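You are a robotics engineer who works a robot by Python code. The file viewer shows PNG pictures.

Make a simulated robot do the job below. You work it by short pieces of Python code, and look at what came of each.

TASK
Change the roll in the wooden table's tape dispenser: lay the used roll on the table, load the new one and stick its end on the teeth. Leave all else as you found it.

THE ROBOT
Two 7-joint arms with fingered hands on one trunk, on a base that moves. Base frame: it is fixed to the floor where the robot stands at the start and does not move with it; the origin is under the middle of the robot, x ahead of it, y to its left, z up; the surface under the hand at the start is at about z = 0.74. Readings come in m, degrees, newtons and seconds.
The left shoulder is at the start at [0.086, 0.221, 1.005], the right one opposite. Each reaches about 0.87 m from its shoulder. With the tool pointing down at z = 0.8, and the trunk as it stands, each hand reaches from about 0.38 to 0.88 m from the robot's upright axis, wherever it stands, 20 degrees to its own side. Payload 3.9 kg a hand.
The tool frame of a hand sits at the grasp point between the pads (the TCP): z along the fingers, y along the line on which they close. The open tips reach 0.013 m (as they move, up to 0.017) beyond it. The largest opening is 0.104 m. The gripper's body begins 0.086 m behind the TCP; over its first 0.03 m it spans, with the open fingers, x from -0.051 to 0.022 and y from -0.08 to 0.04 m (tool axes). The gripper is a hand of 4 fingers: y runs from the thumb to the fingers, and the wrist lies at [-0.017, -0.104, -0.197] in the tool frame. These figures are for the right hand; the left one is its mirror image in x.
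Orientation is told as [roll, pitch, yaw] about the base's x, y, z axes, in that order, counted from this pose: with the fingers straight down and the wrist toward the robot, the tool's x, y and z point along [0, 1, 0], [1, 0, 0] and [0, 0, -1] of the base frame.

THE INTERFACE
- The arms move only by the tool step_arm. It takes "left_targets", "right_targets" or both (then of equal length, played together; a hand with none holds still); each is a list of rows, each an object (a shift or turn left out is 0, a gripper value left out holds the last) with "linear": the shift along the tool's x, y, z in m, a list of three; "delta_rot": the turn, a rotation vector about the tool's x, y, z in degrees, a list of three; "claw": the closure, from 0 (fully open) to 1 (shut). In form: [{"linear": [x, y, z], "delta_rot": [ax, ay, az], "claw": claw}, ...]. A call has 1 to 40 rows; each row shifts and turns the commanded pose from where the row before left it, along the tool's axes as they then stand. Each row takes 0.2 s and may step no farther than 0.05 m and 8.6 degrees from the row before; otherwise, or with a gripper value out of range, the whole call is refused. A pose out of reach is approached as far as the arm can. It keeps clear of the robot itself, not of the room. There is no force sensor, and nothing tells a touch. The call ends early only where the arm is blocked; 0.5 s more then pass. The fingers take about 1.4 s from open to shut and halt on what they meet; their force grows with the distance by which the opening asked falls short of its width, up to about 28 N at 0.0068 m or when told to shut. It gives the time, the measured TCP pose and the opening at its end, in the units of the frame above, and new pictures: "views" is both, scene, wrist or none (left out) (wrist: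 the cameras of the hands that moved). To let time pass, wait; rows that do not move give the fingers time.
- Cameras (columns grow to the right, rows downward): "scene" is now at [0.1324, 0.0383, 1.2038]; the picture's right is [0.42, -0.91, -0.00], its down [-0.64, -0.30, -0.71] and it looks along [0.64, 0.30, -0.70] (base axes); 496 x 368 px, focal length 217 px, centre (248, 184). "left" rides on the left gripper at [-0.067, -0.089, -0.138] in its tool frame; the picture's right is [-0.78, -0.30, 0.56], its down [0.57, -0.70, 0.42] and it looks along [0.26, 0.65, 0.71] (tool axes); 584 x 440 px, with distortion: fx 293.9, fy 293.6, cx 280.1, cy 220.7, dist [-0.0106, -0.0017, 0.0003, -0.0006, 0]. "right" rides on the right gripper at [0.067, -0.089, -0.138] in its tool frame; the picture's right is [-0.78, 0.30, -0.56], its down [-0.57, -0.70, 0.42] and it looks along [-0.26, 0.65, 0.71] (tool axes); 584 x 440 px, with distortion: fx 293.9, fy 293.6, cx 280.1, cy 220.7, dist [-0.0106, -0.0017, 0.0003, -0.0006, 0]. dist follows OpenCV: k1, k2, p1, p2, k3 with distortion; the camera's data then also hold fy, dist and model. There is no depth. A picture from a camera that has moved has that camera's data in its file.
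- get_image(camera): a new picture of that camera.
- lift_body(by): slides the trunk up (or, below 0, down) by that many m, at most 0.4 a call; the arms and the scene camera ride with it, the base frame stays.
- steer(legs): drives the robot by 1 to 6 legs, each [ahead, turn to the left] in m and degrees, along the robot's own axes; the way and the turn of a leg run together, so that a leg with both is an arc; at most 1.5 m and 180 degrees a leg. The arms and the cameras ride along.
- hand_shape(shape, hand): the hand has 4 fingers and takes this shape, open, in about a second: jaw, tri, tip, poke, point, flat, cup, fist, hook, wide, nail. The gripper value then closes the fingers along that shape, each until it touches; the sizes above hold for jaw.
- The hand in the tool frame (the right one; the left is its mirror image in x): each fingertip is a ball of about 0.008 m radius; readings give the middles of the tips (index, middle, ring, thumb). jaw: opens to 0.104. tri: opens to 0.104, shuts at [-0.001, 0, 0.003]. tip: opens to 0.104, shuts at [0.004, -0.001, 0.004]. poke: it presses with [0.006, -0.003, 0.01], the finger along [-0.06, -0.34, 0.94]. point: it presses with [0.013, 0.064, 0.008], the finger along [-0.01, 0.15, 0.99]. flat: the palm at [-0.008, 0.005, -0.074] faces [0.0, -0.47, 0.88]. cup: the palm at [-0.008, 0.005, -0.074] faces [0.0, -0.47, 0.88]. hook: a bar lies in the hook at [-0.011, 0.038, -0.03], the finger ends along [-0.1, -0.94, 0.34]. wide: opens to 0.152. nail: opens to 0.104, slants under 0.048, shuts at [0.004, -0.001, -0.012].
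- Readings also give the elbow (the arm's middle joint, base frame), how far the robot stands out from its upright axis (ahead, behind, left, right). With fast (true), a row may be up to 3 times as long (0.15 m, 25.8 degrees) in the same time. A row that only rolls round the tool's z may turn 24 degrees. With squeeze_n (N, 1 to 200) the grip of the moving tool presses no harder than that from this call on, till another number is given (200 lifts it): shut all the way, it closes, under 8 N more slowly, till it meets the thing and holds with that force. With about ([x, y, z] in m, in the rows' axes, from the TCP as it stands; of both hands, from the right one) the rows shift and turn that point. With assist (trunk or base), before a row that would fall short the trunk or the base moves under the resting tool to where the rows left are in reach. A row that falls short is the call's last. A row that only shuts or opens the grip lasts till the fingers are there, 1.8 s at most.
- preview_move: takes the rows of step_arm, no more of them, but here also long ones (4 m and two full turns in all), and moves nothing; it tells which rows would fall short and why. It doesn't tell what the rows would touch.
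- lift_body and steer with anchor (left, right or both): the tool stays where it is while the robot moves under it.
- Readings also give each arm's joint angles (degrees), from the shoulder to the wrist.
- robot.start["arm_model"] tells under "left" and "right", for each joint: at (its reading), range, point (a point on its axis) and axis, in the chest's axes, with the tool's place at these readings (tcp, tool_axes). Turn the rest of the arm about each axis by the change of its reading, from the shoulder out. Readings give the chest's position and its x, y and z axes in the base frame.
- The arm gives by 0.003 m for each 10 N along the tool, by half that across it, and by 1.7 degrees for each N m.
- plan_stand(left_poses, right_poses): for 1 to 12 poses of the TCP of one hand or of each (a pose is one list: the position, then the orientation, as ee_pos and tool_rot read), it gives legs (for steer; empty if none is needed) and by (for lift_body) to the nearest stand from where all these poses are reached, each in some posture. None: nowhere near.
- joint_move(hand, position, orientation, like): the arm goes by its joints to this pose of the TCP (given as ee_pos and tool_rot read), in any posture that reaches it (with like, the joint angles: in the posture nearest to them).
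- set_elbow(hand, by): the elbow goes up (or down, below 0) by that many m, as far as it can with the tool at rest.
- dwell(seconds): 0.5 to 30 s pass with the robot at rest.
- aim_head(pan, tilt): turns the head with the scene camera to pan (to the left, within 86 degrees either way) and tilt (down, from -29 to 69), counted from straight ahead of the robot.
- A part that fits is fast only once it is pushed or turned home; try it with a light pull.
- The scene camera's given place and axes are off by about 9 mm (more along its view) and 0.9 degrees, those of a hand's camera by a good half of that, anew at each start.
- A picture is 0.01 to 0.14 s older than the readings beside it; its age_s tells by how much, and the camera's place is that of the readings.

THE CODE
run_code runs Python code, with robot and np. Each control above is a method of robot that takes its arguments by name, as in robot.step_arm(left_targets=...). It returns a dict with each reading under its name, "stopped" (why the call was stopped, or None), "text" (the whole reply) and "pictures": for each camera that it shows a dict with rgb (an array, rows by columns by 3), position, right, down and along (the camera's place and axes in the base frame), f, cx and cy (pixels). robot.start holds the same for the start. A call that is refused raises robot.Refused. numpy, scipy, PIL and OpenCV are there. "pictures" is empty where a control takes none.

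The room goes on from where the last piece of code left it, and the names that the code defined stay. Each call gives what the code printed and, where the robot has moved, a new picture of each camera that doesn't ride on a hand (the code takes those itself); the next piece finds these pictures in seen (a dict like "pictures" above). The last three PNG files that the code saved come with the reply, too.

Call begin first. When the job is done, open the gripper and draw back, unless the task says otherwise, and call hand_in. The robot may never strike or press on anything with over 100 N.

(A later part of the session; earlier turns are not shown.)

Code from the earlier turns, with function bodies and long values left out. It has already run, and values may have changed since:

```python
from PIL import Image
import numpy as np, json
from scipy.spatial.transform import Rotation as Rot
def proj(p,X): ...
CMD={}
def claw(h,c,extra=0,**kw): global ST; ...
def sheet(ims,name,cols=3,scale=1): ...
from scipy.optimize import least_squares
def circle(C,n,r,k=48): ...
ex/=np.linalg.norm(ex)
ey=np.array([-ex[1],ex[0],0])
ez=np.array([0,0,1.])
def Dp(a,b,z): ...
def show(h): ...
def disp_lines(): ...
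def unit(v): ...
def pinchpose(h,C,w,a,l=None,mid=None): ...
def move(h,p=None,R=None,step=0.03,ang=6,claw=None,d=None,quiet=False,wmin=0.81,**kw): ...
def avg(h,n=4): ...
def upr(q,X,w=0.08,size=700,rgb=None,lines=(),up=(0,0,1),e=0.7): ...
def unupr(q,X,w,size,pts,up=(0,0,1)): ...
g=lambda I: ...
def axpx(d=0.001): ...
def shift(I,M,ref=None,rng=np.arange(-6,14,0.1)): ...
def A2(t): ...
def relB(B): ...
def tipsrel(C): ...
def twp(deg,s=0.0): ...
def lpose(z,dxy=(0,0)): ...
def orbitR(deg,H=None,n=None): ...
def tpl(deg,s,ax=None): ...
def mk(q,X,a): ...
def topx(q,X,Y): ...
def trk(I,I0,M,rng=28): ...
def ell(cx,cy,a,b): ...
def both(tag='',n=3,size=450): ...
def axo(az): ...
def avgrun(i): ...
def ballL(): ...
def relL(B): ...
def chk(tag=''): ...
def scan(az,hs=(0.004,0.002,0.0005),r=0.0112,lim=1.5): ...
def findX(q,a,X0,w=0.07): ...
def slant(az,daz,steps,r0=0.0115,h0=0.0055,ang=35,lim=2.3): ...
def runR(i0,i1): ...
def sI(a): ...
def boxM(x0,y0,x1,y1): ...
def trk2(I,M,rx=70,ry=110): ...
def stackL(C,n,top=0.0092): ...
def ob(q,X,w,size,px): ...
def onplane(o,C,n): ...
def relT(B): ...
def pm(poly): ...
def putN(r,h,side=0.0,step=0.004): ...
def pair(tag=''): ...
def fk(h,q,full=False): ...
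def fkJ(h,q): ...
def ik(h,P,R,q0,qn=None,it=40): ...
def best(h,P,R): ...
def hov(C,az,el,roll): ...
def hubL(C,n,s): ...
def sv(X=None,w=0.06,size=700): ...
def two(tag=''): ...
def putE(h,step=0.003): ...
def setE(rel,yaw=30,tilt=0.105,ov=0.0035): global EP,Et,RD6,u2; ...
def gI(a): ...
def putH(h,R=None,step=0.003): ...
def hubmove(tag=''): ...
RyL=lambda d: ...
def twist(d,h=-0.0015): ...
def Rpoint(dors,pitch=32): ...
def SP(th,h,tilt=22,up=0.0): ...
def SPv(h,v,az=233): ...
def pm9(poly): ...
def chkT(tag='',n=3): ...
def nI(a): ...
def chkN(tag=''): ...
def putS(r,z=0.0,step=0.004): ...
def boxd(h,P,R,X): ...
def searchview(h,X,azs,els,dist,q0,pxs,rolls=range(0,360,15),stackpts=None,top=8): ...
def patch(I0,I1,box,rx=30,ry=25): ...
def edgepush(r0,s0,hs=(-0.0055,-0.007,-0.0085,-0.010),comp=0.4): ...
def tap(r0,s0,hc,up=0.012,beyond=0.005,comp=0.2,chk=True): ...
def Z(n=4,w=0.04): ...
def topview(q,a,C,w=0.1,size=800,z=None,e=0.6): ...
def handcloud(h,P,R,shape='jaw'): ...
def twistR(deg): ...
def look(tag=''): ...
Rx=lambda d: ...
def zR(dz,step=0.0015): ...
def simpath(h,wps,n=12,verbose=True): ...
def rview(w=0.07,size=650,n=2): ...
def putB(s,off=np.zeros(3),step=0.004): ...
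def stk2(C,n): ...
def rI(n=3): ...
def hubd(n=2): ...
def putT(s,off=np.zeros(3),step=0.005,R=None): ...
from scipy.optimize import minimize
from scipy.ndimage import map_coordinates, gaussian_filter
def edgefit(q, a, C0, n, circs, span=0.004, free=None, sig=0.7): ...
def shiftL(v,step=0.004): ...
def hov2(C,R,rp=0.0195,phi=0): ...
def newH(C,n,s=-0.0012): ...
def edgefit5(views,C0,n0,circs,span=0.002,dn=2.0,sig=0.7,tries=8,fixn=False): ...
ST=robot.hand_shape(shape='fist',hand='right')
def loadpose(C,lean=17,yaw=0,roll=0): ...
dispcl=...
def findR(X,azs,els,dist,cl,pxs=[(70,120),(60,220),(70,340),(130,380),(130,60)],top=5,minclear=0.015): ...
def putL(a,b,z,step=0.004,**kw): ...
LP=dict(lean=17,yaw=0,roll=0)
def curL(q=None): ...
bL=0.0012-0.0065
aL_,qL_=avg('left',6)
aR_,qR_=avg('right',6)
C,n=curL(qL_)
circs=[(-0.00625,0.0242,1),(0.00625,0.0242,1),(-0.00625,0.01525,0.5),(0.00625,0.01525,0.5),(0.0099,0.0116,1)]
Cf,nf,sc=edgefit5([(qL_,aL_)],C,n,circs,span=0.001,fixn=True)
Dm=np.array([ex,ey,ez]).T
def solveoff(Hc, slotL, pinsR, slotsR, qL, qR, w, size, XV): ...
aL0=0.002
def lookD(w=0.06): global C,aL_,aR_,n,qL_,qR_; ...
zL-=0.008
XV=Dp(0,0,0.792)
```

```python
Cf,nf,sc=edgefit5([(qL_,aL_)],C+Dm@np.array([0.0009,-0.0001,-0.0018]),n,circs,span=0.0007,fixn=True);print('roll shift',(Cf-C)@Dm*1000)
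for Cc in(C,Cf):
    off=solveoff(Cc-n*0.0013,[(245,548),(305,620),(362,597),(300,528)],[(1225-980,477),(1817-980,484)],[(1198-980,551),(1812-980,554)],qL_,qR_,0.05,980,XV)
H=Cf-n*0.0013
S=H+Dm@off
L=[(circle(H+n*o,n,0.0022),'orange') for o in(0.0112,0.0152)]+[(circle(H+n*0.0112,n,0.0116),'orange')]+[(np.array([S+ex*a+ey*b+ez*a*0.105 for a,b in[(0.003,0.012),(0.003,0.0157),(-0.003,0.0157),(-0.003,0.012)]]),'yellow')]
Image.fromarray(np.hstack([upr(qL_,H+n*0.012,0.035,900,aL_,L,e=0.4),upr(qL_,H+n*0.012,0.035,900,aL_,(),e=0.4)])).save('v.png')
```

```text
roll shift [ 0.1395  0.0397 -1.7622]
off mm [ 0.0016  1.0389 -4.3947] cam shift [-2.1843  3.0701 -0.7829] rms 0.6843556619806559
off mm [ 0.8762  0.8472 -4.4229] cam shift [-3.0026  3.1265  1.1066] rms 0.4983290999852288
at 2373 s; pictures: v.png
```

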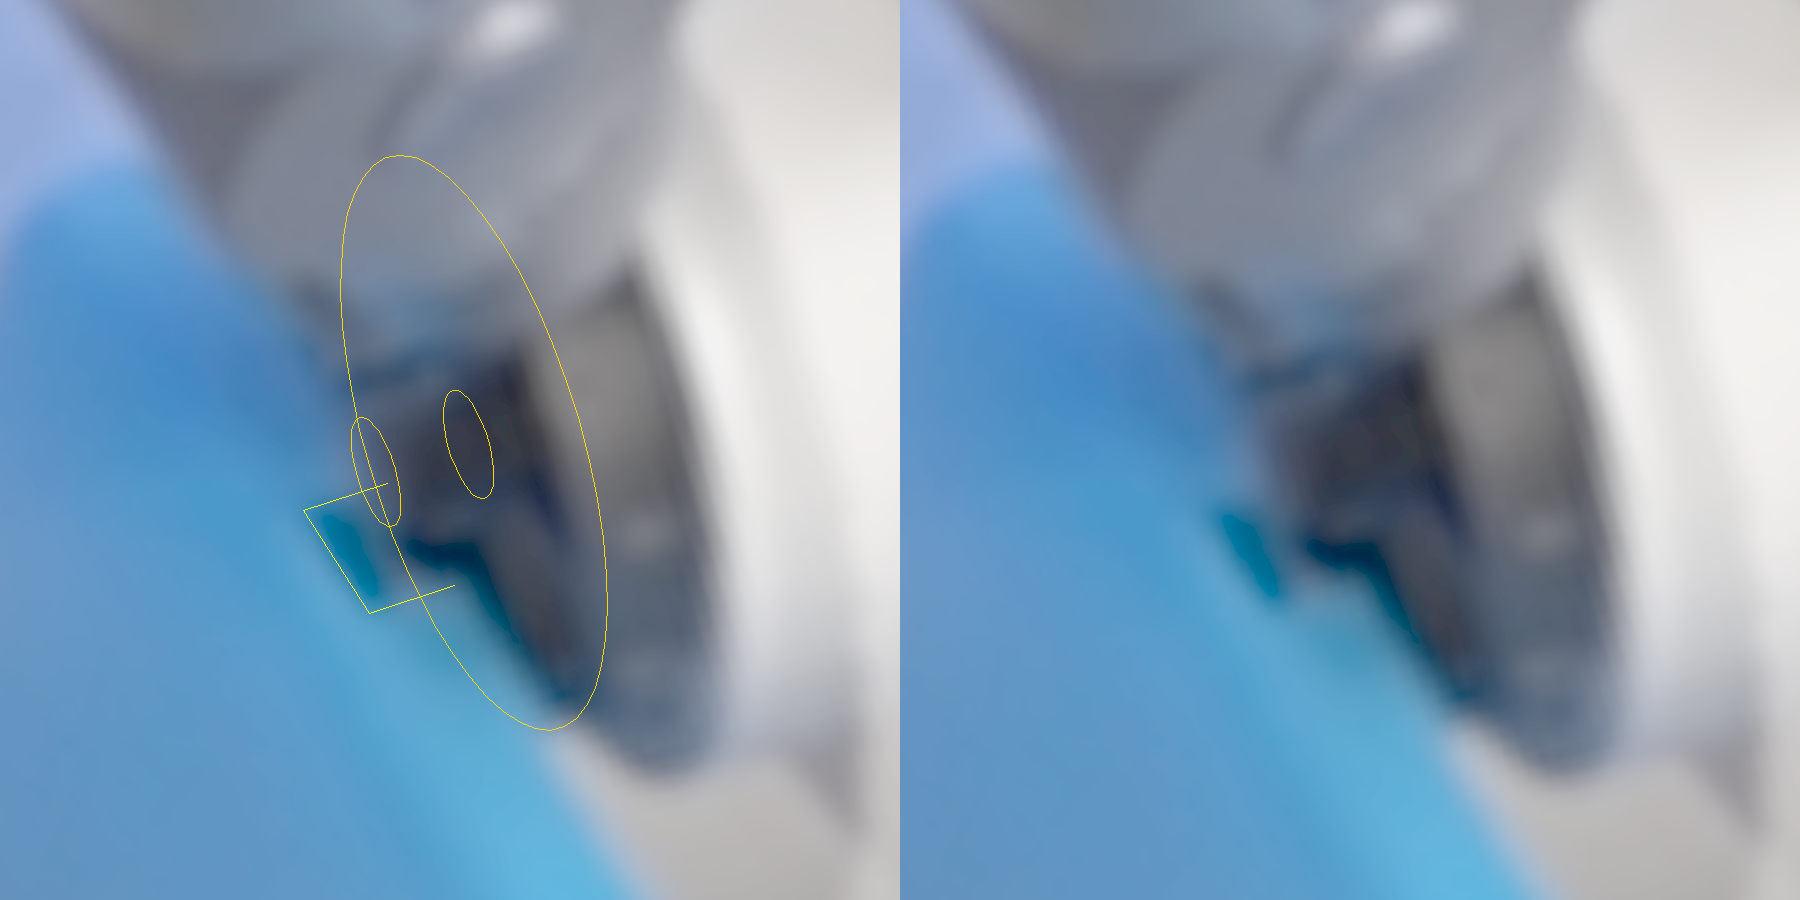

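```python
aL0+=0.0004;bL+=0.0008;putL(aL0,bL,zL)
zL-=0.0045;putL(aL0,bL,zL,step=0.0012);show('left')
XV=Dp(0,0,0.792);lookD(0.05)
```

```text
left pos [ 0.8625 -0.0392  0.8119] rpy [ 16.1  -9.2 -76.7] gap 0.0082 err mm [ 1.1  2.9 -3.1] deg 0.41 q [89.9, 20.3, -133.1, 48.9, 36.3, 24.9, 60.0] elbow [0.5114, 0.2185, 1.144] chest z 1.1459
at 2374 s; pictures: scene, v.png
```

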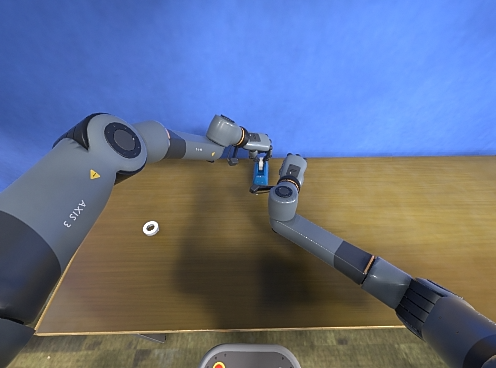

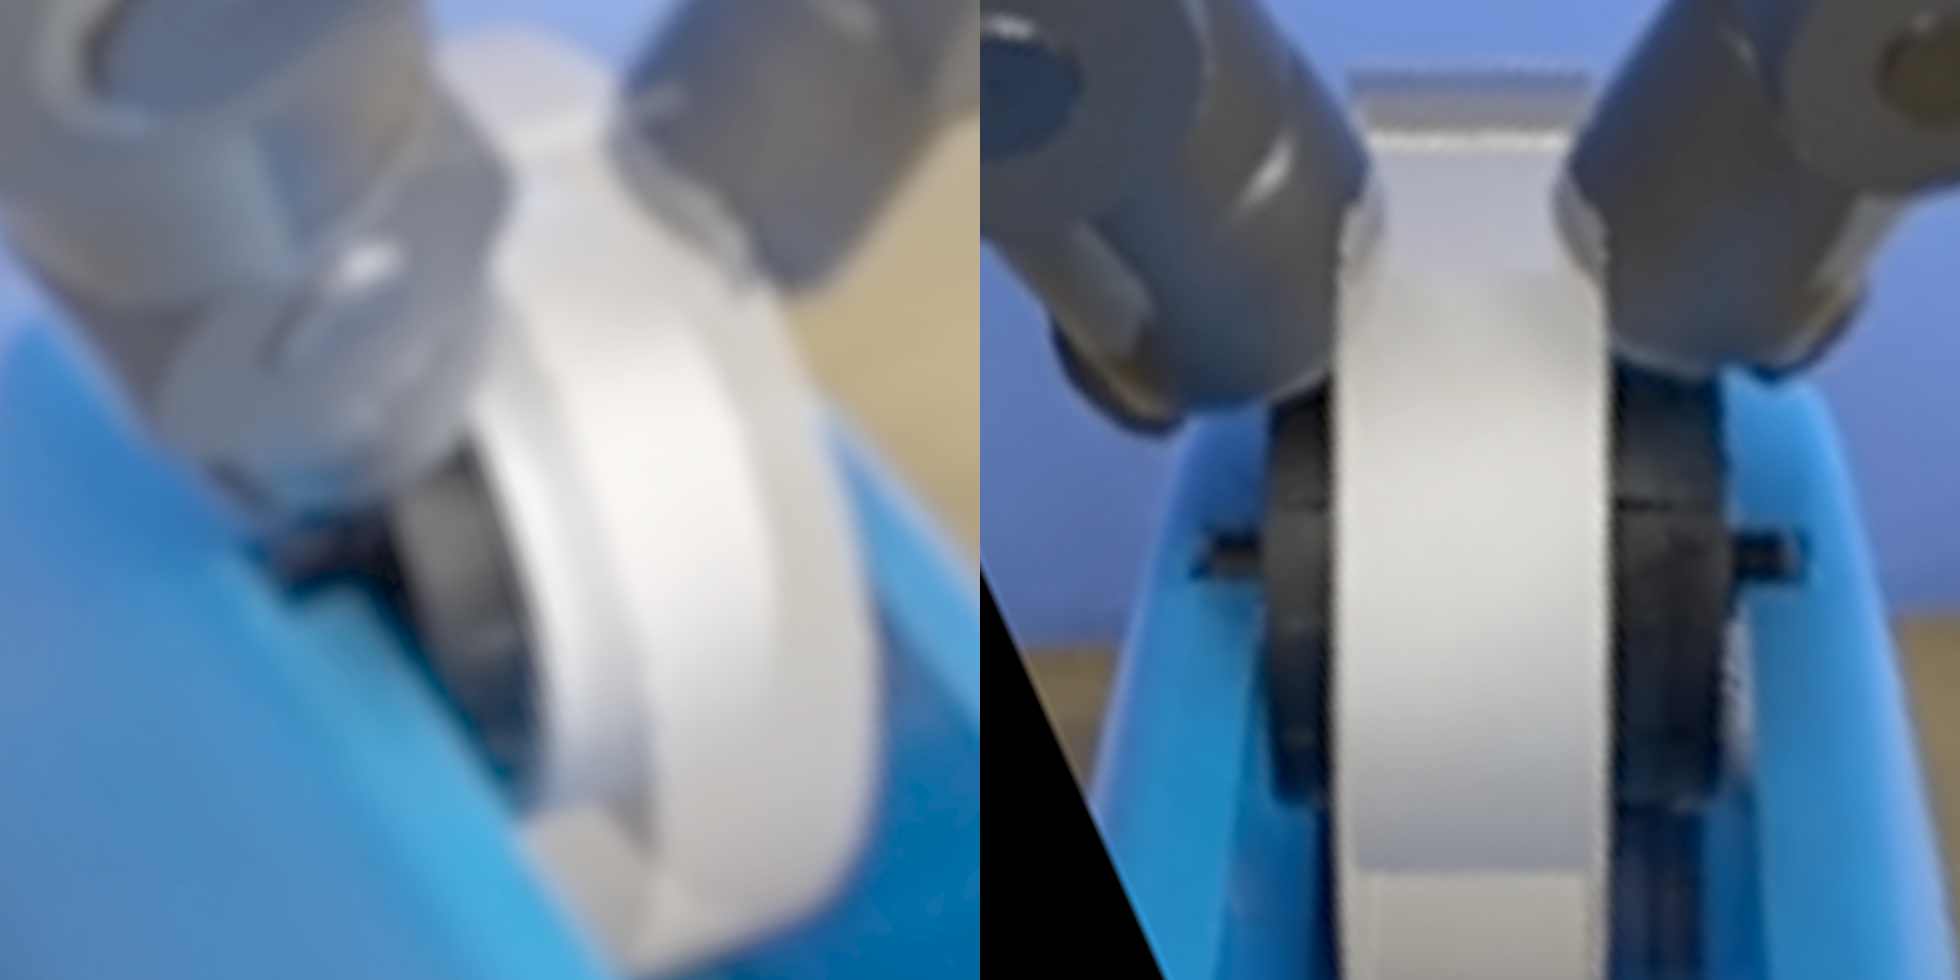

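```python
bL-=0.0003
zL-=0.009;putL(aL0,bL,zL,step=0.0015);show('left')
XV=Dp(0,0,0.790);lookD(0.06)
```

```text
left pos [ 0.8618 -0.0399  0.803 ] rpy [ 16.1  -9.3 -76.7] gap 0.0082 err mm [ 0.4  2.5 -3. ] deg 0.31 q [88.5, 19.2, -133.2, 47.0, 36.5, 25.2, 59.7] elbow [0.5105, 0.2139, 1.1356] chest z 1.146
at 2376 s; pictures: scene, v.png
```

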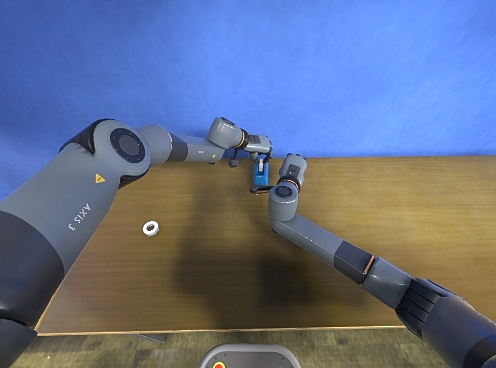

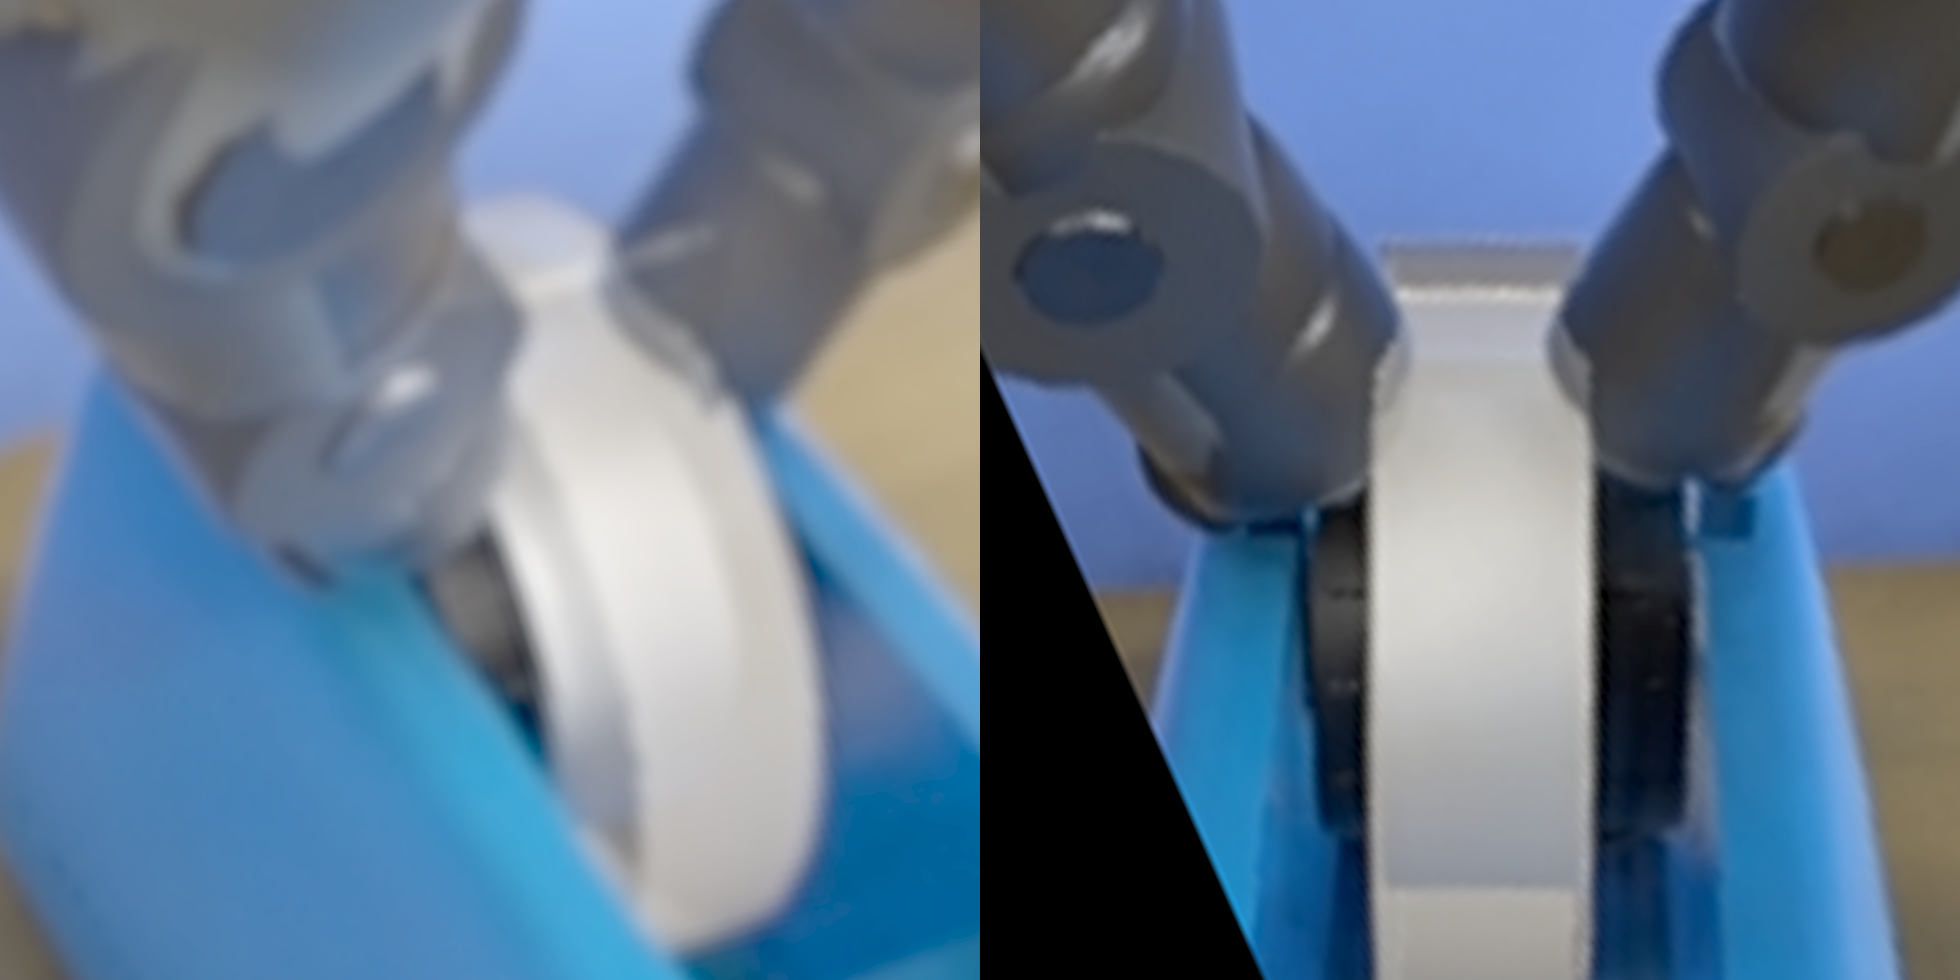

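```python
zL-=0.001;putL(aL0,bL,zL,step=0.001)
claw('left',0.86,extra=1);claw('left',0.80,extra=2)
XV=Dp(0,0,0.790);lookD(0.07)
```

```text
left gap 0.013 tips [[-0.0082, 0.0122, 0.004], [0.0105, -0.0026, -0.0572], [0.0308, -0.004, -0.0636], [0.0001, -0.0158, 0.0029]] None
left gap 0.0208 tips [[-0.0076, 0.0174, 0.0045], [0.0116, -0.0036, -0.0464], [0.0304, -0.0065, -0.0535], [-0.0006, -0.0189, 0.0027]] None
at 2379 s; pictures: scene, v.png
```

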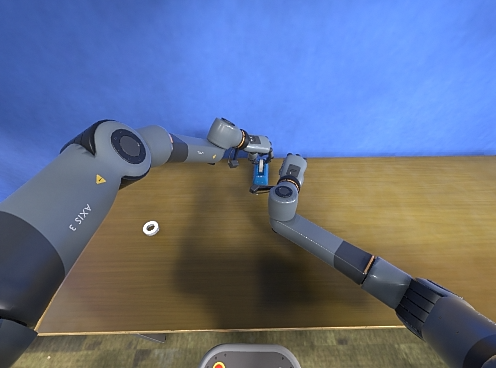

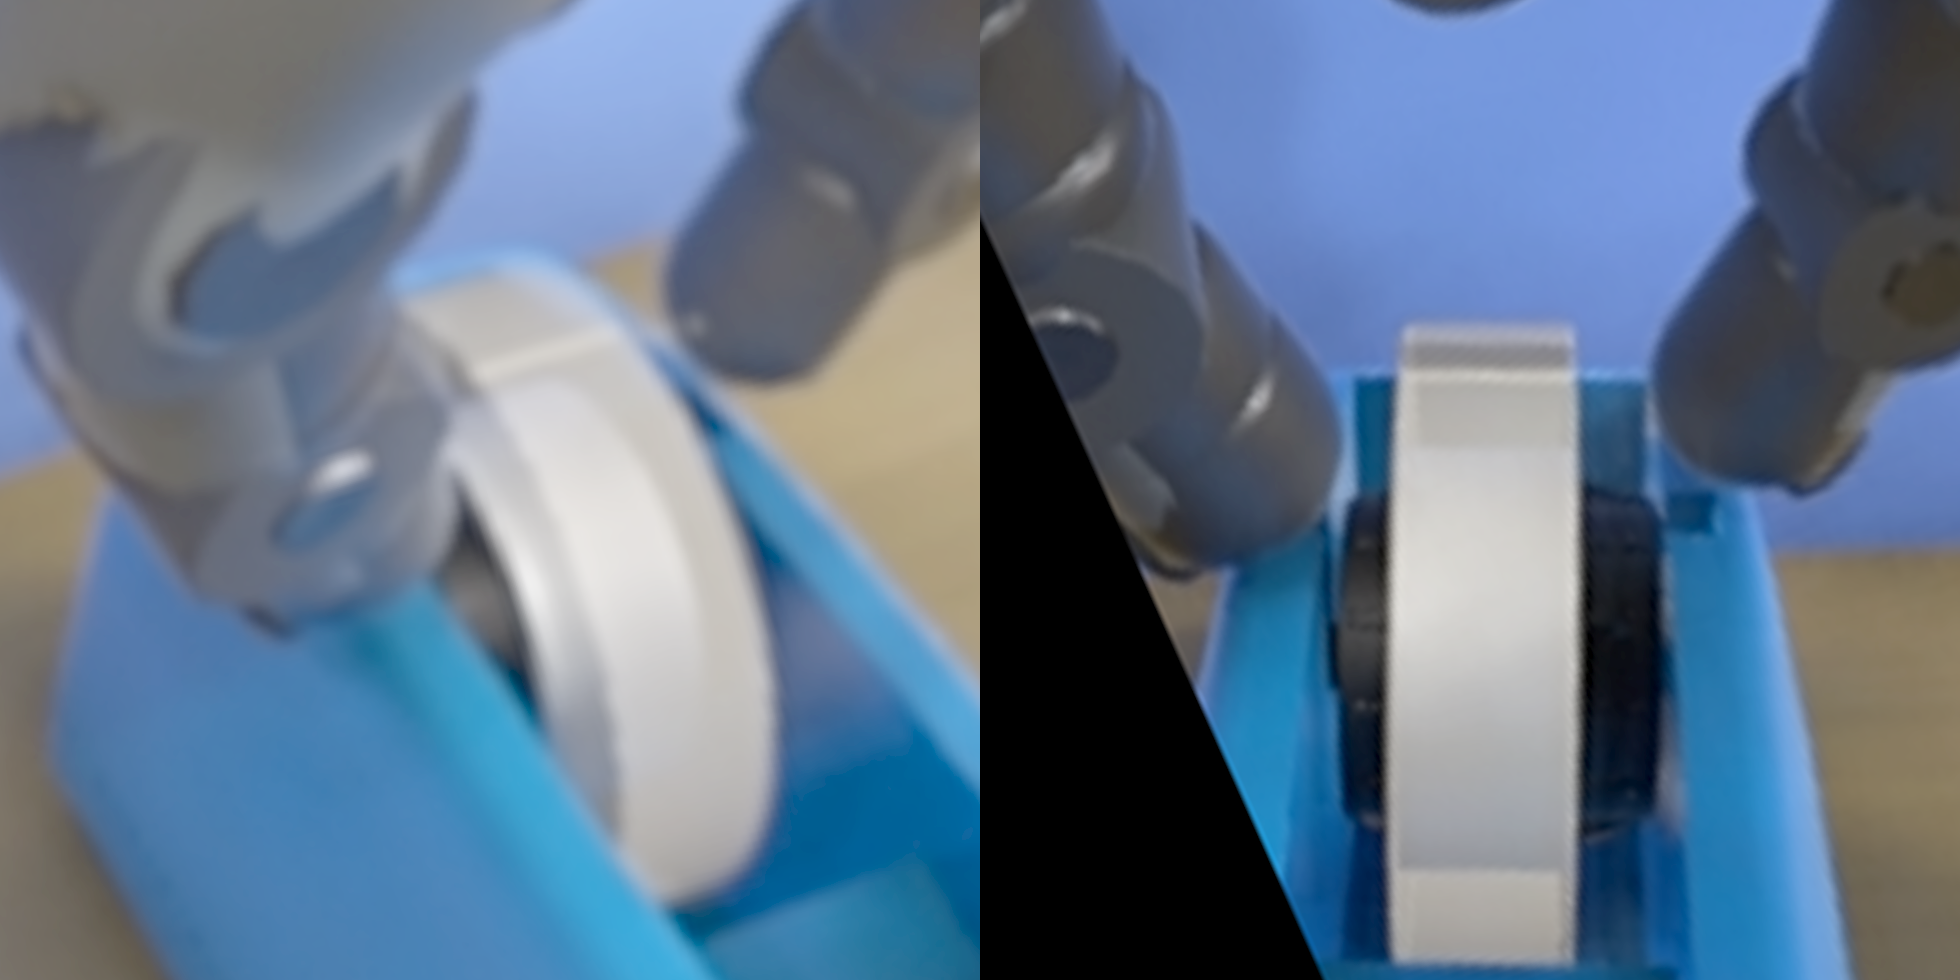

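```python
move('left',d=[0,0,0.006],step=0.002,quiet=True)
claw('left',0.72,extra=1)
move('left',d=[0,0,0.03],step=0.008,quiet=True)
XV=Dp(-0.015,0,0.795);lookD(0.11)
qL5,aL5,qR5,aR5=qL_,aL_,qR_,aR_
```

```text
left gap 0.0287 tips [[-0.0089, 0.021, 0.0047], [0.0116, -0.0036, -0.0464], [0.0304, -0.0065, -0.0535], [0.0007, -0.0232, 0.0032]] None
at 2382 s; pictures: scene, v.png
```

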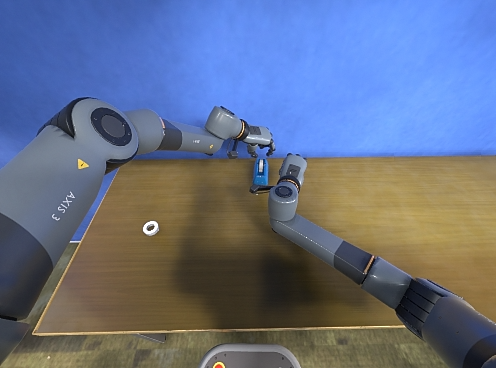

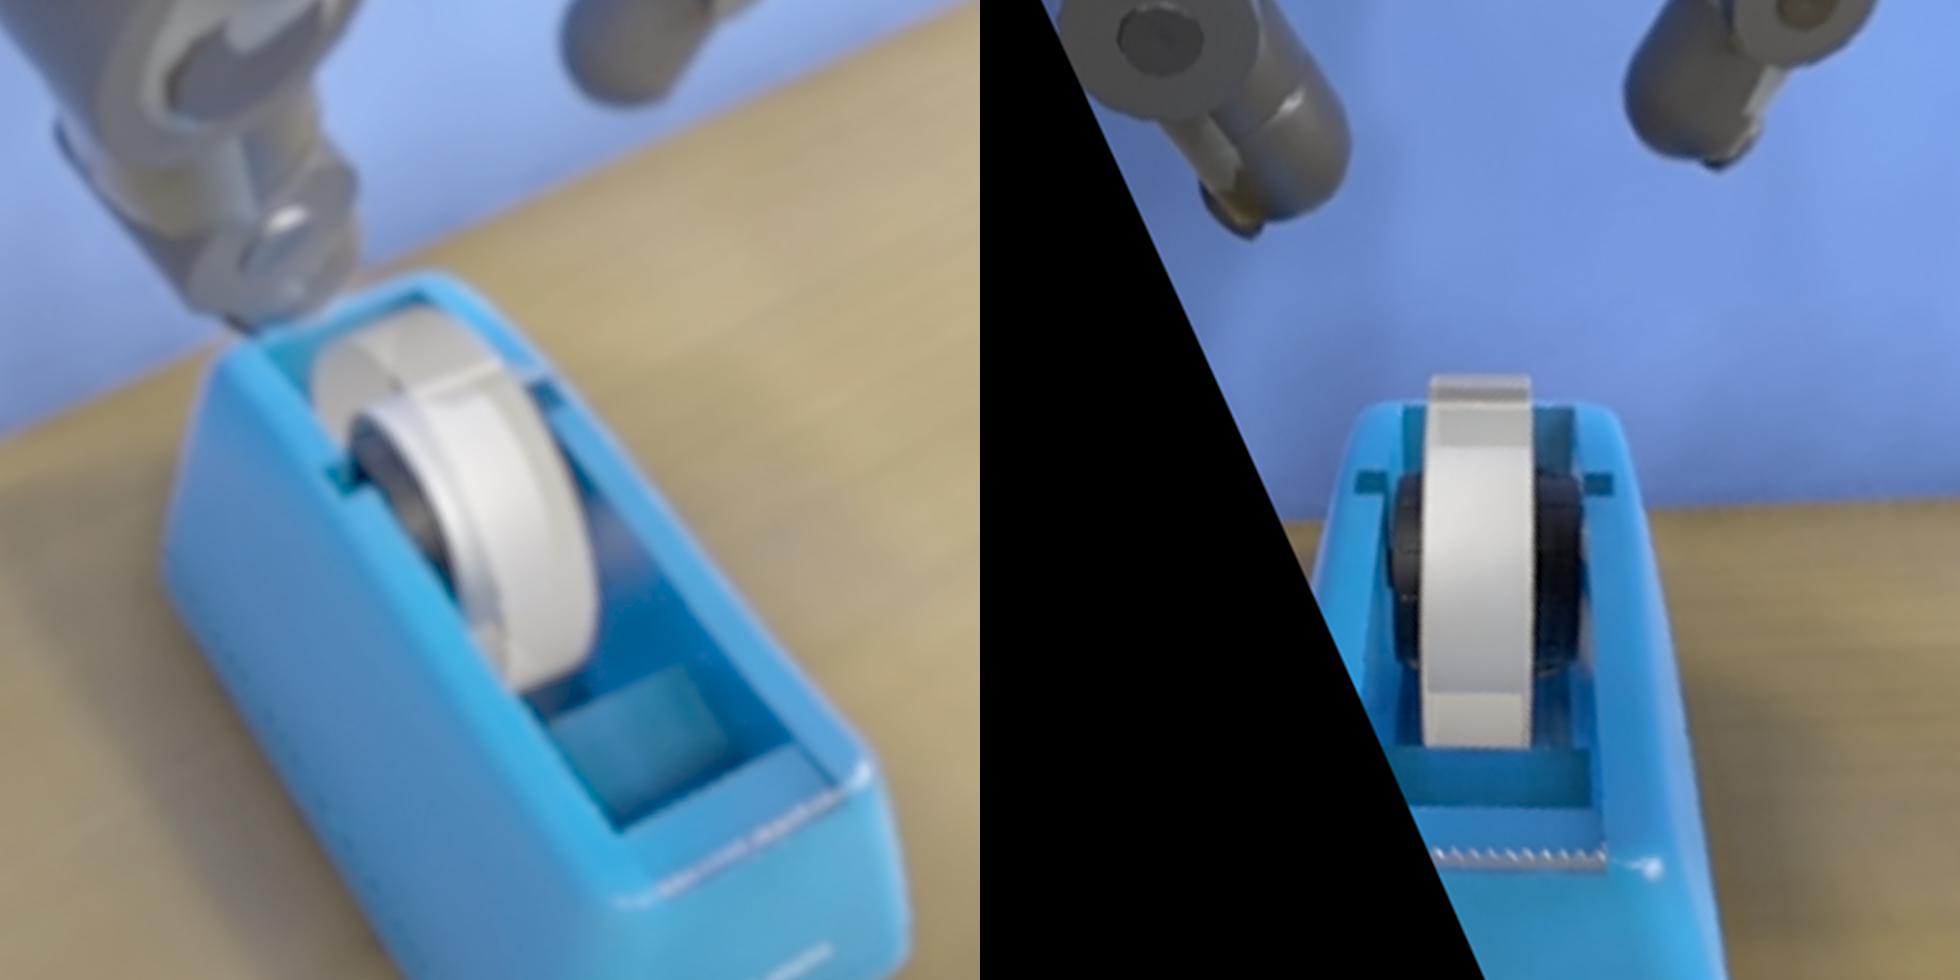

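```python
Pl,Rl=CMD['left']
clL=np.vstack([handcloud('left',Pl+ez*z+ex*a,Rl,'fist') for z in(0,-0.035) for a in(0,-0.04,-0.08)]+[dispcl])
cS=findR(Dp(-0.03,0,0.795),[215,230,245,260],(12,20),0.18,clL,top=12,minclear=0.02)
```

```text
(215, 20, (70, 120), 348) marg 63 [ 0.835 -0.17   0.784] [  3. -32.   8.] [ 26.  41. -48.  81. -25. -23.  85.] [ 0.35 -0.38  0.95] low 0.763 clear 0.052
(230, 20, (70, 120), 348) marg 61 [ 0.87  -0.165  0.784] [  3. -32.  23.] [ 35.  41. -51.  63. -32.   3.  93.] [ 0.39 -0.37  0.97] low 0.763 clear 0.050
(215, 12, (70, 120), 0) marg 47 [ 0.844 -0.17   0.797] [ -6. -44.  17.] [ 26.  41. -44.  72. -75. -16. 125.] [ 0.35 -0.39  0.95] low 0.766 clear 0.048
(230, 12, (70, 120), 0) marg 46 [ 0.878 -0.163  0.797] [ -6. -44.  32.] [ 26.  23. -23.  58. -41.  15.  66.] [ 0.36 -0.31  0.92] low 0.766 clear 0.046
(215, 20, (130, 60), 0) marg 59 [ 0.829 -0.174  0.774] [ -8. -22.  18.] [ 29.  41. -49.  85.   1. -32.  52.] [ 0.36 -0.38  0.96] low 0.76 clear 0.045
(215, 12, (130, 60), 12) marg 64 [ 0.84  -0.175  0.786] [-18. -32.  26.] [ 27.  41. -49.  79. -33. -22.  74.] [ 0.35 -0.38  0.95] low 0.759 clear 0.044
(215, 20, (70, 120), 0) marg 64 [ 0.845 -0.17   0.807] [ -9. -36.  19.] [ 27.  41. -47.  80. -34. -21.  83.] [ 0.35 -0.39  0.95] low 0.78 clear 0.044
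(230, 20, (130, 60), 0) marg 71 [ 0.864 -0.171  0.774] [ -8. -22.  33.] [ 48.  49. -72.  73.  14.  -9.  54.] [ 0.41 -0.39  1.03] low 0.76 clear 0.044
(230, 20, (70, 120), 0) marg 59 [ 0.878 -0.162  0.807] [ -9. -36.  34.] [ 32.  36. -40.  62. -46.   7.  87.] [ 0.38 -0.36  0.96] low 0.78 clear 0.043
(230, 12, (130, 60), 12) marg 58 [ 0.875 -0.169  0.786] [-18. -32.  41.] [ 32.  35. -40.  61. -50.   7.  82.] [ 0.38 -0.36  0.95] low 0.759 clear 0.040
(215, 12, (70, 120), 12) marg 50 [ 0.848 -0.167  0.821] [-23. -46.  31.] [ 27.  42. -45.  74. -82. -19. 122.] [ 0.35 -0.39  0.96] low 0.782 clear 0.040
(215, 20, (130, 60), 12) marg 59 [ 0.84  -0.176  0.796] [-20. -24.  27.] [ 30.  41. -49.  85.  -8. -31.  48.] [ 0.36 -0.38  0.96] low 0.775 clear 0.039
at 2382 s; pictures: none, as the robot has not moved
```

```python
r=cS[8];PWS,RWS=r[5],r[6]
move('right',d=[0,-0.03,0.02],quiet=True);move('right',PWS+ez*0.02,RWS,quiet=True);move('right',PWS,RWS,step=0.01)
XV=Dp(-0.02,0,0.795)
aR_,qR_=avg('right',8)
Image.fromarray(np.hstack([upr(qR_,XV,0.11,980,aR_,disp_lines(),e=0.7),upr(qR_,Dp(-0.008,0,0.80),0.05,980,aR_,(),e=0.7)])).save('v.png')
```

```text
right pos [ 0.8785 -0.1635  0.8091] rpy [ -9.5 -35.9  34.4] gap 0.0 err mm [ 0.  -1.4  2.6] deg 0.25 q [32.7, 36.6, -41.3, 62.7, -42.6, 6.0, 84.2] elbow [0.3815, -0.3644, 0.9632] chest z 1.1469
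at 2386 s; pictures: scene, v.png
```

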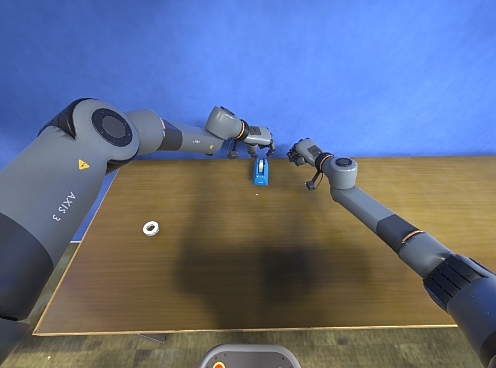

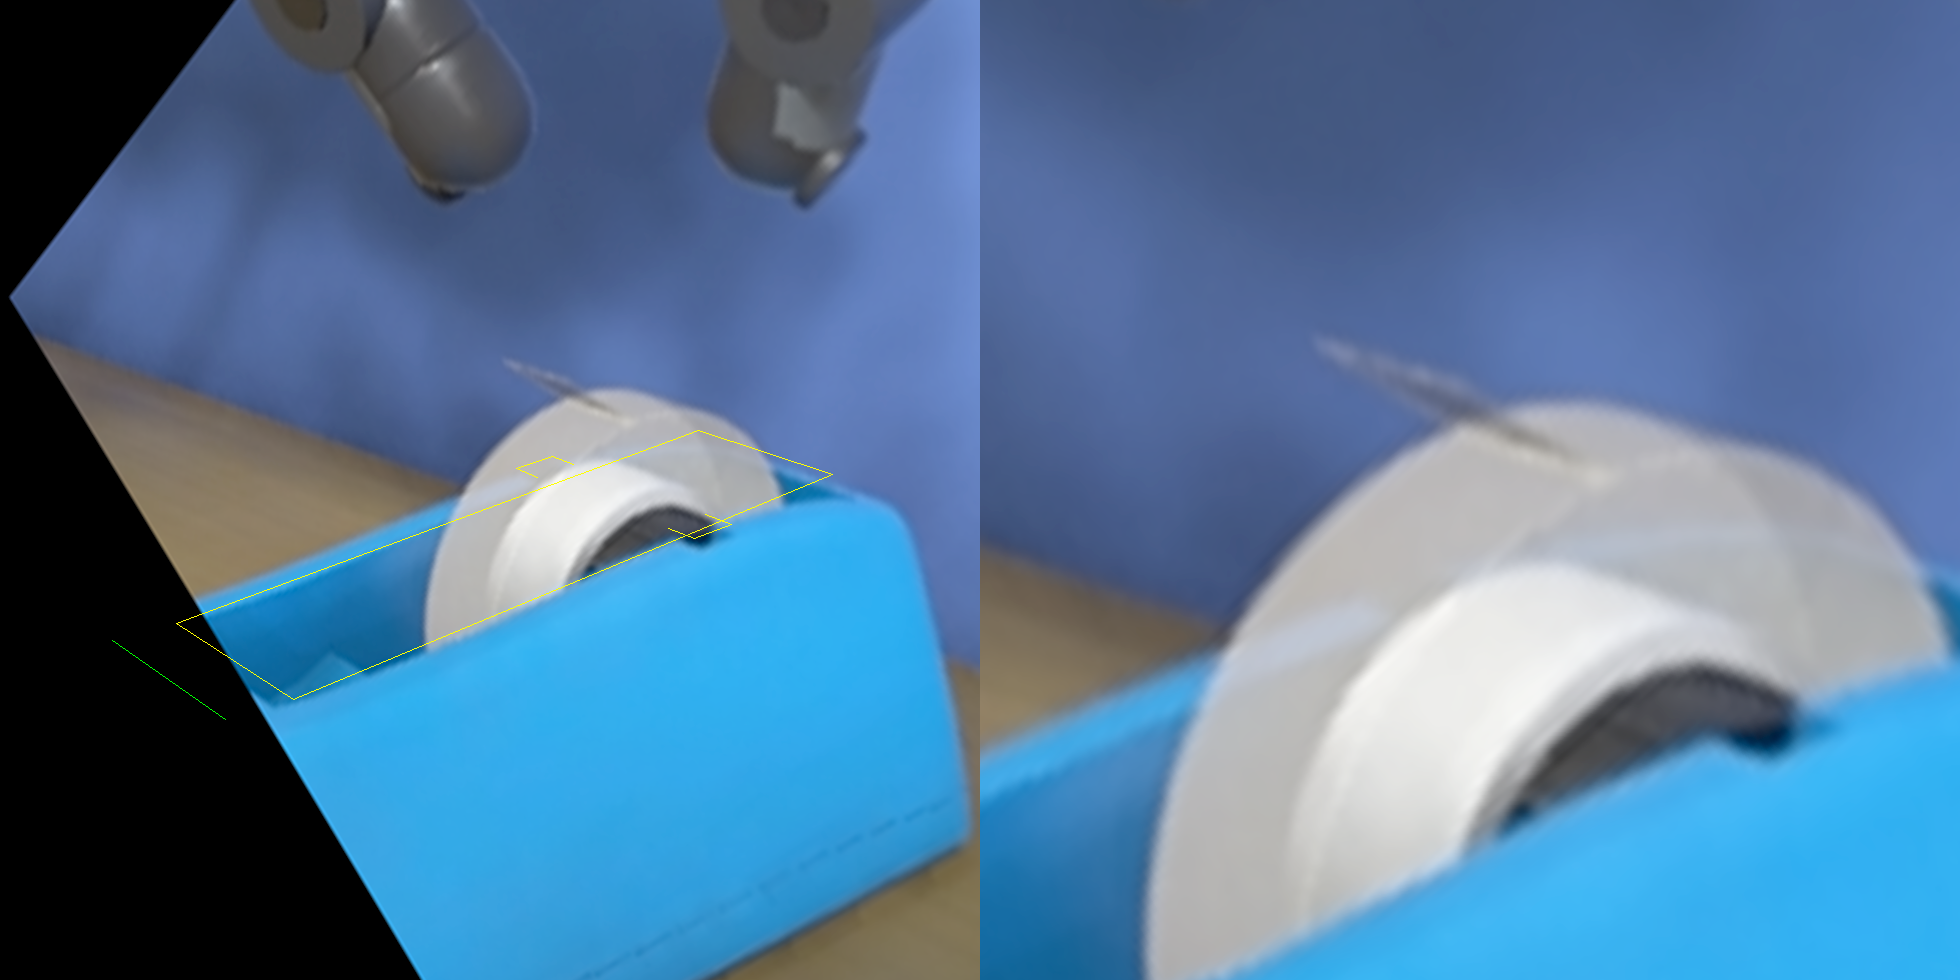

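```python
def arcfit(q,a,C0,n,circs,free,zmin=0.792,span=0.002,sig=0.7):
    g=[gaussian_filter(a[...,k].astype(float),sig) for k in range(3)]
    def score(C):
        tot=0
        for o,r,w,t0,t1 in circs:
            th=np.radians(np.linspace(t0,t1,40));pts=C+n*o+r*(np.outer(np.cos(th),ex)+np.outer(np.sin(th),ez))
            p=proj(q,pts);t=np.gradient(p,axis=0);t/=np.linalg.norm(t,axis=1)[:,None]+1e-9;nv=np.c_[t[:,1],-t[:,0]]*0.6
            d=np.sqrt(sum((map_coordinates(x_,(p+nv)[:,::-1].T,order=1)-map_coordinates(x_,(p-nv)[:,::-1].T,order=1))**2 for x_ in g));tot+=w*np.sqrt(d).mean()
        return tot
    B=np.array(free);b=None
    for k in range(10):
        x0=np.random.RandomState(k).uniform(-span,span,len(B))*1000*(k>0)
        r=minimize(lambda x:-score(C0+x@B/1000),x0,method='Nelder-Mead',options={'xatol':0.05,'fatol':1e-4,'initial_simplex':np.vstack([x0,x0+np.eye(len(B))])})
        if b is None or r.fun<b.fun: b=r
    return C0+b.x@B/1000,-b.fun
RC0=Dp(0,0.0013,0.777)
RCr,sc=arcfit(qR_,aR_,RC0,ey,[(0.00625,0.0242,1,75,175),(-0.00625,0.0242,1,35,80),(0.00625,0.01525,0.7,80,160),(-0.00625,0.01525,0.4,60,150)],[ex,ez])
print('roll centre in right frame',(RCr-Dp(0,0,0))@Dm,sc)
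XZ=Dp(-0.008,0,0.80)
for nm,px,bb in(('tip far',(335,340),0.00625),('root near',(635,478),-0.00625)):
    u=unupr(qR_,XZ,0.05,980,[px])[0];p=onplane((qR_,*u),RCr+ey*bb,ey)-RCr
    print(nm,np.round(p@Dm*1000,1),'r %.1f ang %.1f'%(np.hypot(p@ex,p[2])*1000,np.degrees(np.arctan2(p[2],p@ex))))
# left camera
RCl,sc=arcfit(qL5,aL5,RC0+ey*-0.004,ey,[(0.00625,0.0242,1,60,170),(-0.00625,0.0242,1,70,185),(0.00625,0.01525,0.7,70,160),(-0.00625,0.01525,0.4,100,170)],[ex,ey,ez],span=0.003)
print('roll centre in left frame',(RCl-Dp(0,0,0))@Dm,sc)
Lr=lambda C:[(circle(C+ey*o,ey,r),'red') for o in(-0.00625,0.00625) for r in(0.0242,0.01525)]
sheet([upr(qL5,XZ,0.06,900,aL5,Lr(RCl)),upr(qR_,XZ,0.06,900,aR_,Lr(RCr))],'v.png',2)
```

```text
roll centre in right frame [0.001  0.0013 0.7767] 21.87956512513707
tip far [-12.8   6.2  30.4] r 33.0 ang 112.9
root near [-3.5 -6.2 23.9] r 24.2 ang 98.3
roll centre in left frame [ 0.0009 -0.0032  0.7766] 21.225554350990016
at 2386 s; pictures: v.png
```

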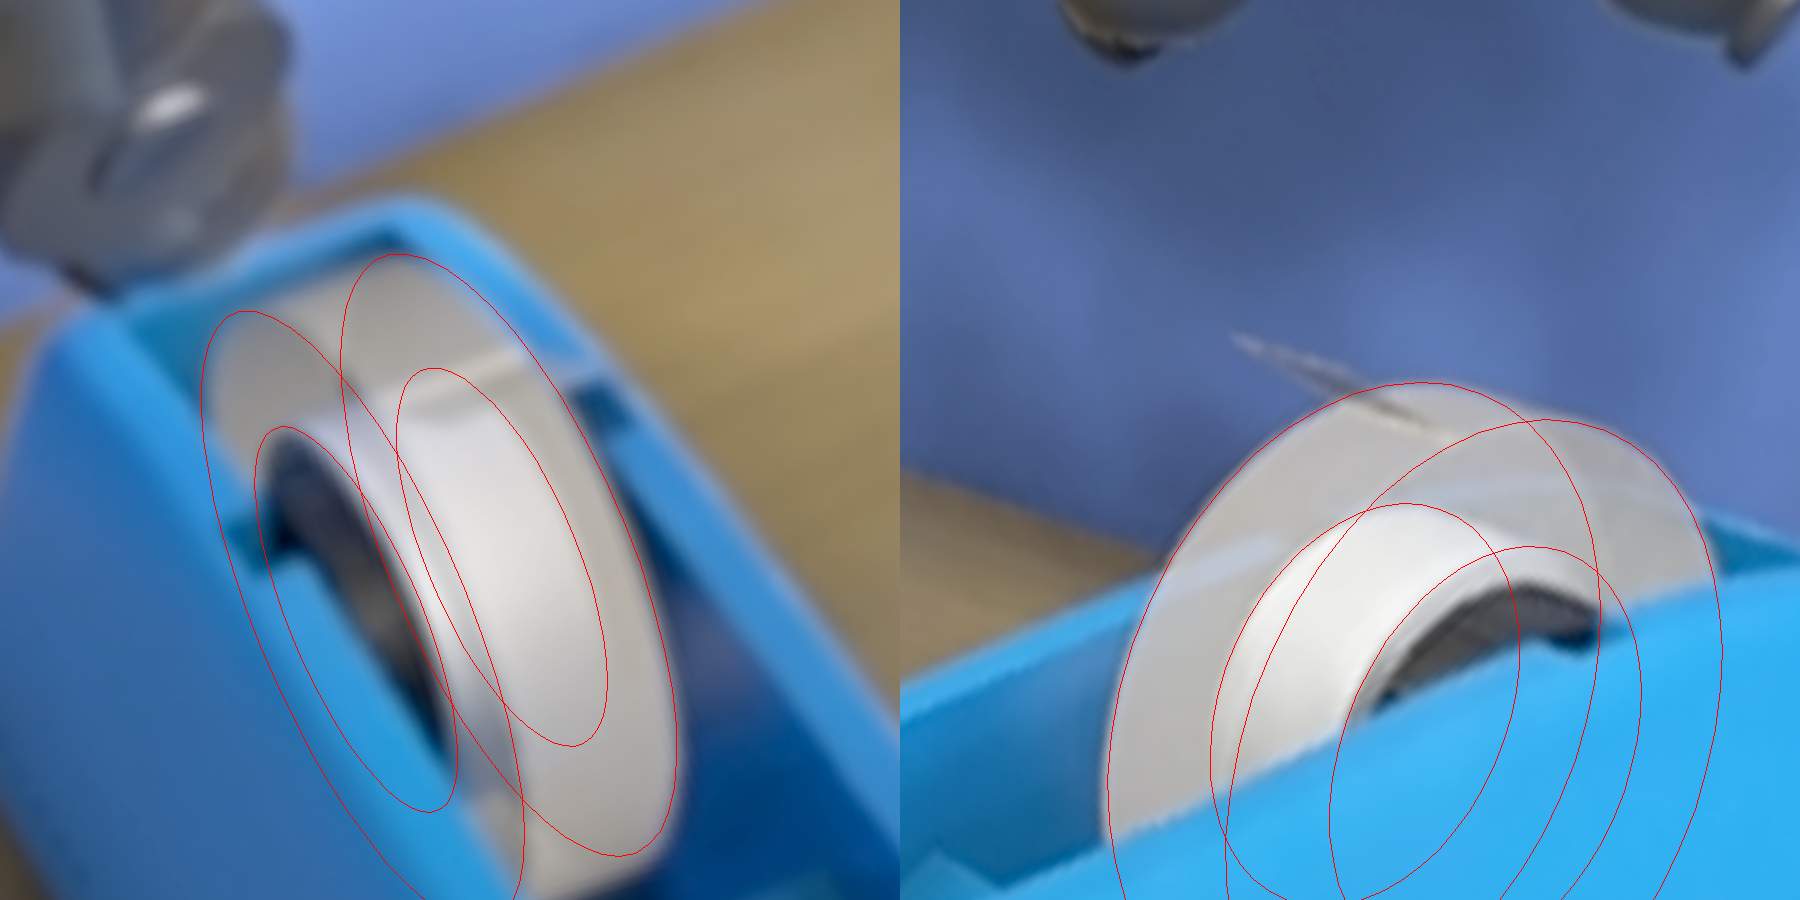

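```python
TBroot=np.array([-0.0035,0.0239]);TBtip=np.array([-0.0128,0.0304])
def pinchL(a,b,z,lean):
    ap=-ez*np.cos(np.radians(lean))+ex*np.sin(np.radians(lean))
    ap=Rot.from_rotvec(ex*0).as_matrix()@ap
    return pinchpose('left',Dp(a,b,z),-ey,ap,l=[-0.0083,0.0255,0.001],mid=[-0.0041,-0.0014,0.0028])
clL=np.vstack([handcloud('left',*pinchL(a,-0.003,z,le),'fist') for a,z,le in[(-0.01,0.806,10),(-0.01,0.84,10),(-0.05,0.80,10),(-0.075,0.785,10),(-0.075,0.785,35)]]+[dispcl])
cS=findR(Dp(-0.04,0,0.79),[232,244,256],(10,16,24),0.19,clL,pxs=[(140,120),(130,220),(170,70)],top=14,minclear=0.018)
```

```text
(244, 24, (170, 70), 0) marg 36 [ 0.872 -0.16   0.77 ] [ -7. -15.  51.] [ 49.  34. -49.  38. -64.  37. 102.] [ 0.44 -0.33  1.01] low 0.763 clear 0.037
(232, 24, (140, 120), 348) marg 50 [ 0.845 -0.155  0.771] [  5. -22.  32.] [ 41.  44. -54.  58. -58.  19. 122.] [ 0.41 -0.38  1.  ] low 0.757 clear 0.036
(232, 16, (140, 120), 0) marg 56 [ 0.857 -0.153  0.779] [ -5. -33.  40.] [ 33.  37. -43.  58. -43.  18.  85.] [ 0.38 -0.36  0.96] low 0.758 clear 0.034
(232, 24, (170, 70), 0) marg 39 [ 0.846 -0.167  0.77 ] [ -7. -15.  39.] [ 47.  46. -59.  58. -76.  22. 133.] [ 0.42 -0.38  1.03] low 0.763 clear 0.034
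(244, 24, (140, 120), 348) marg 33 [ 0.869 -0.148  0.771] [  5. -22.  44.] [ 47.  32. -48.  35. -51.  38.  99.] [ 0.44 -0.32  1.  ] low 0.757 clear 0.034
(232, 16, (170, 70), 12) marg 58 [ 0.859 -0.165  0.778] [-17. -24.  47.] [ 38.  43. -51.  60. -60.  13.  99.] [ 0.4  -0.38  0.99] low 0.758 clear 0.032
(244, 16, (170, 70), 12) marg 39 [ 0.885 -0.155  0.778] [-17. -24.  59.] [ 44.  32. -44.  41. -50.  32.  77.] [ 0.43 -0.33  0.99] low 0.758 clear 0.032
(232, 24, (140, 120), 0) marg 57 [ 0.857 -0.154  0.789] [ -7. -25.  41.] [ 41.  43. -52.  59. -60.  17. 111.] [ 0.4  -0.38  1.  ] low 0.773 clear 0.031
(232, 10, (170, 70), 24) marg 58 [ 0.866 -0.164  0.793] [-30. -31.  56.] [ 29.  35. -38.  63. -47.  12.  64.] [ 0.37 -0.36  0.95] low 0.761 clear 0.030
(232, 10, (140, 120), 12) marg 54 [ 0.864 -0.152  0.793] [-18. -40.  51.] [ 28.  31. -34.  59. -33.  20.  57.] [ 0.37 -0.34  0.94] low 0.76 clear 0.028
(244, 10, (170, 70), 24) marg 43 [ 0.891 -0.152  0.793] [-30. -31.  68.] [ 39.  30. -38.  45. -40.  31.  53.] [ 0.41 -0.33  0.97] low 0.761 clear 0.028
(244, 16, (140, 120), 0) marg 33 [ 0.881 -0.143  0.779] [ -5. -33.  52.] [ 44.  29. -42.  35. -38.  39.  74.] [ 0.43 -0.31  0.98] low 0.758 clear 0.026
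(232, 16, (170, 70), 24) marg 62 [ 0.866 -0.163  0.8  ] [-30. -25.  56.] [ 37.  43. -48.  64. -60.  10.  88.] [ 0.39 -0.38  0.99] low 0.774 clear 0.026
(232, 24, (170, 70), 12) marg 45 [ 0.858 -0.166  0.789] [-18. -17.  47.] [ 48.  48. -60.  61. -79.  18. 127.] [ 0.42 -0.39  1.03] low 0.775 clear 0.026
at 2386 s; pictures: none, as the robot has not moved
```

```python
r=cS[6];PWS,RWS=r[5]+ez*0.003,r[6]
move('right',PWS+ez*0.02,RWS,quiet=True);move('right',PWS,RWS,step=0.01)
tdir=unit(TBtip-TBroot);TP=TBroot+tdir*0.008;print(TP)
pa,pb,pz=0.0009+TP[0],-0.0032,0.7766+TP[1]
eLd=np.array([0.0008,0.0018,-0.002])
def putP(a,b,z,lean=10,step=0.003):
    P,R=pinchL(a,b,z,lean);move('left',P-eLd,R,step=step,ang=3,quiet=True)
putP(pa,pb,pz+0.03,step=0.01);putP(pa,pb,pz+0.012,step=0.005);show('left')
def tipmarks(q):
    T=[q['P']+q['R']@np.array(ST['left_fingertips'][i]) for i in(0,3)];return T
def lookT(X,w=0.08,n=5,lines=(),name='v.png'):
    global aL_,qL_,aR_,qR_
    aL_,qL_=avg('left',n);aR_,qR_=avg('right',n)
    ims=[upr(qL_,X,w,980,aL_,lines,e=0.6),upr(qR_,X,w,980,aR_,lines,e=0.7)];sheet(ims,name,2);return ims
XT=Dp(-0.015,0,0.80)
lookT(XT,0.09);print([np.round((t-Dp(0,0,0))@Dm*1000,1) for t in tipmarks(qL_)])
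```

```text
right pos [ 0.8845 -0.1563  0.7817] rpy [-17.1 -24.5  58.8] gap 0.0 err mm [-0.1 -1.3  0.4] deg 0.24 q [44.6, 33.6, -47.1, 42.2, -47.1, 31.1, 76.5] elbow [0.4279, -0.3362, 0.9887] chest z 1.1468 
[-0.0101  0.0285]
left pos [ 0.8567 -0.0424  0.819 ] rpy [  8.9  -5.  -75.7] gap 0.0287 err mm [ 0.8  2.  -3.6] deg 0.26 q [87.1, 14.2, -136.6, 31.7, 21.2, 39.0, 83.1] elbow [0.5087, 0.1951, 1.1227] chest z 1.1489 
[array([ -7.1, -27.2, 816.8]), array([-11.7,  17.8, 815.9])]
at 2390 s; pictures: scene, v.png
```

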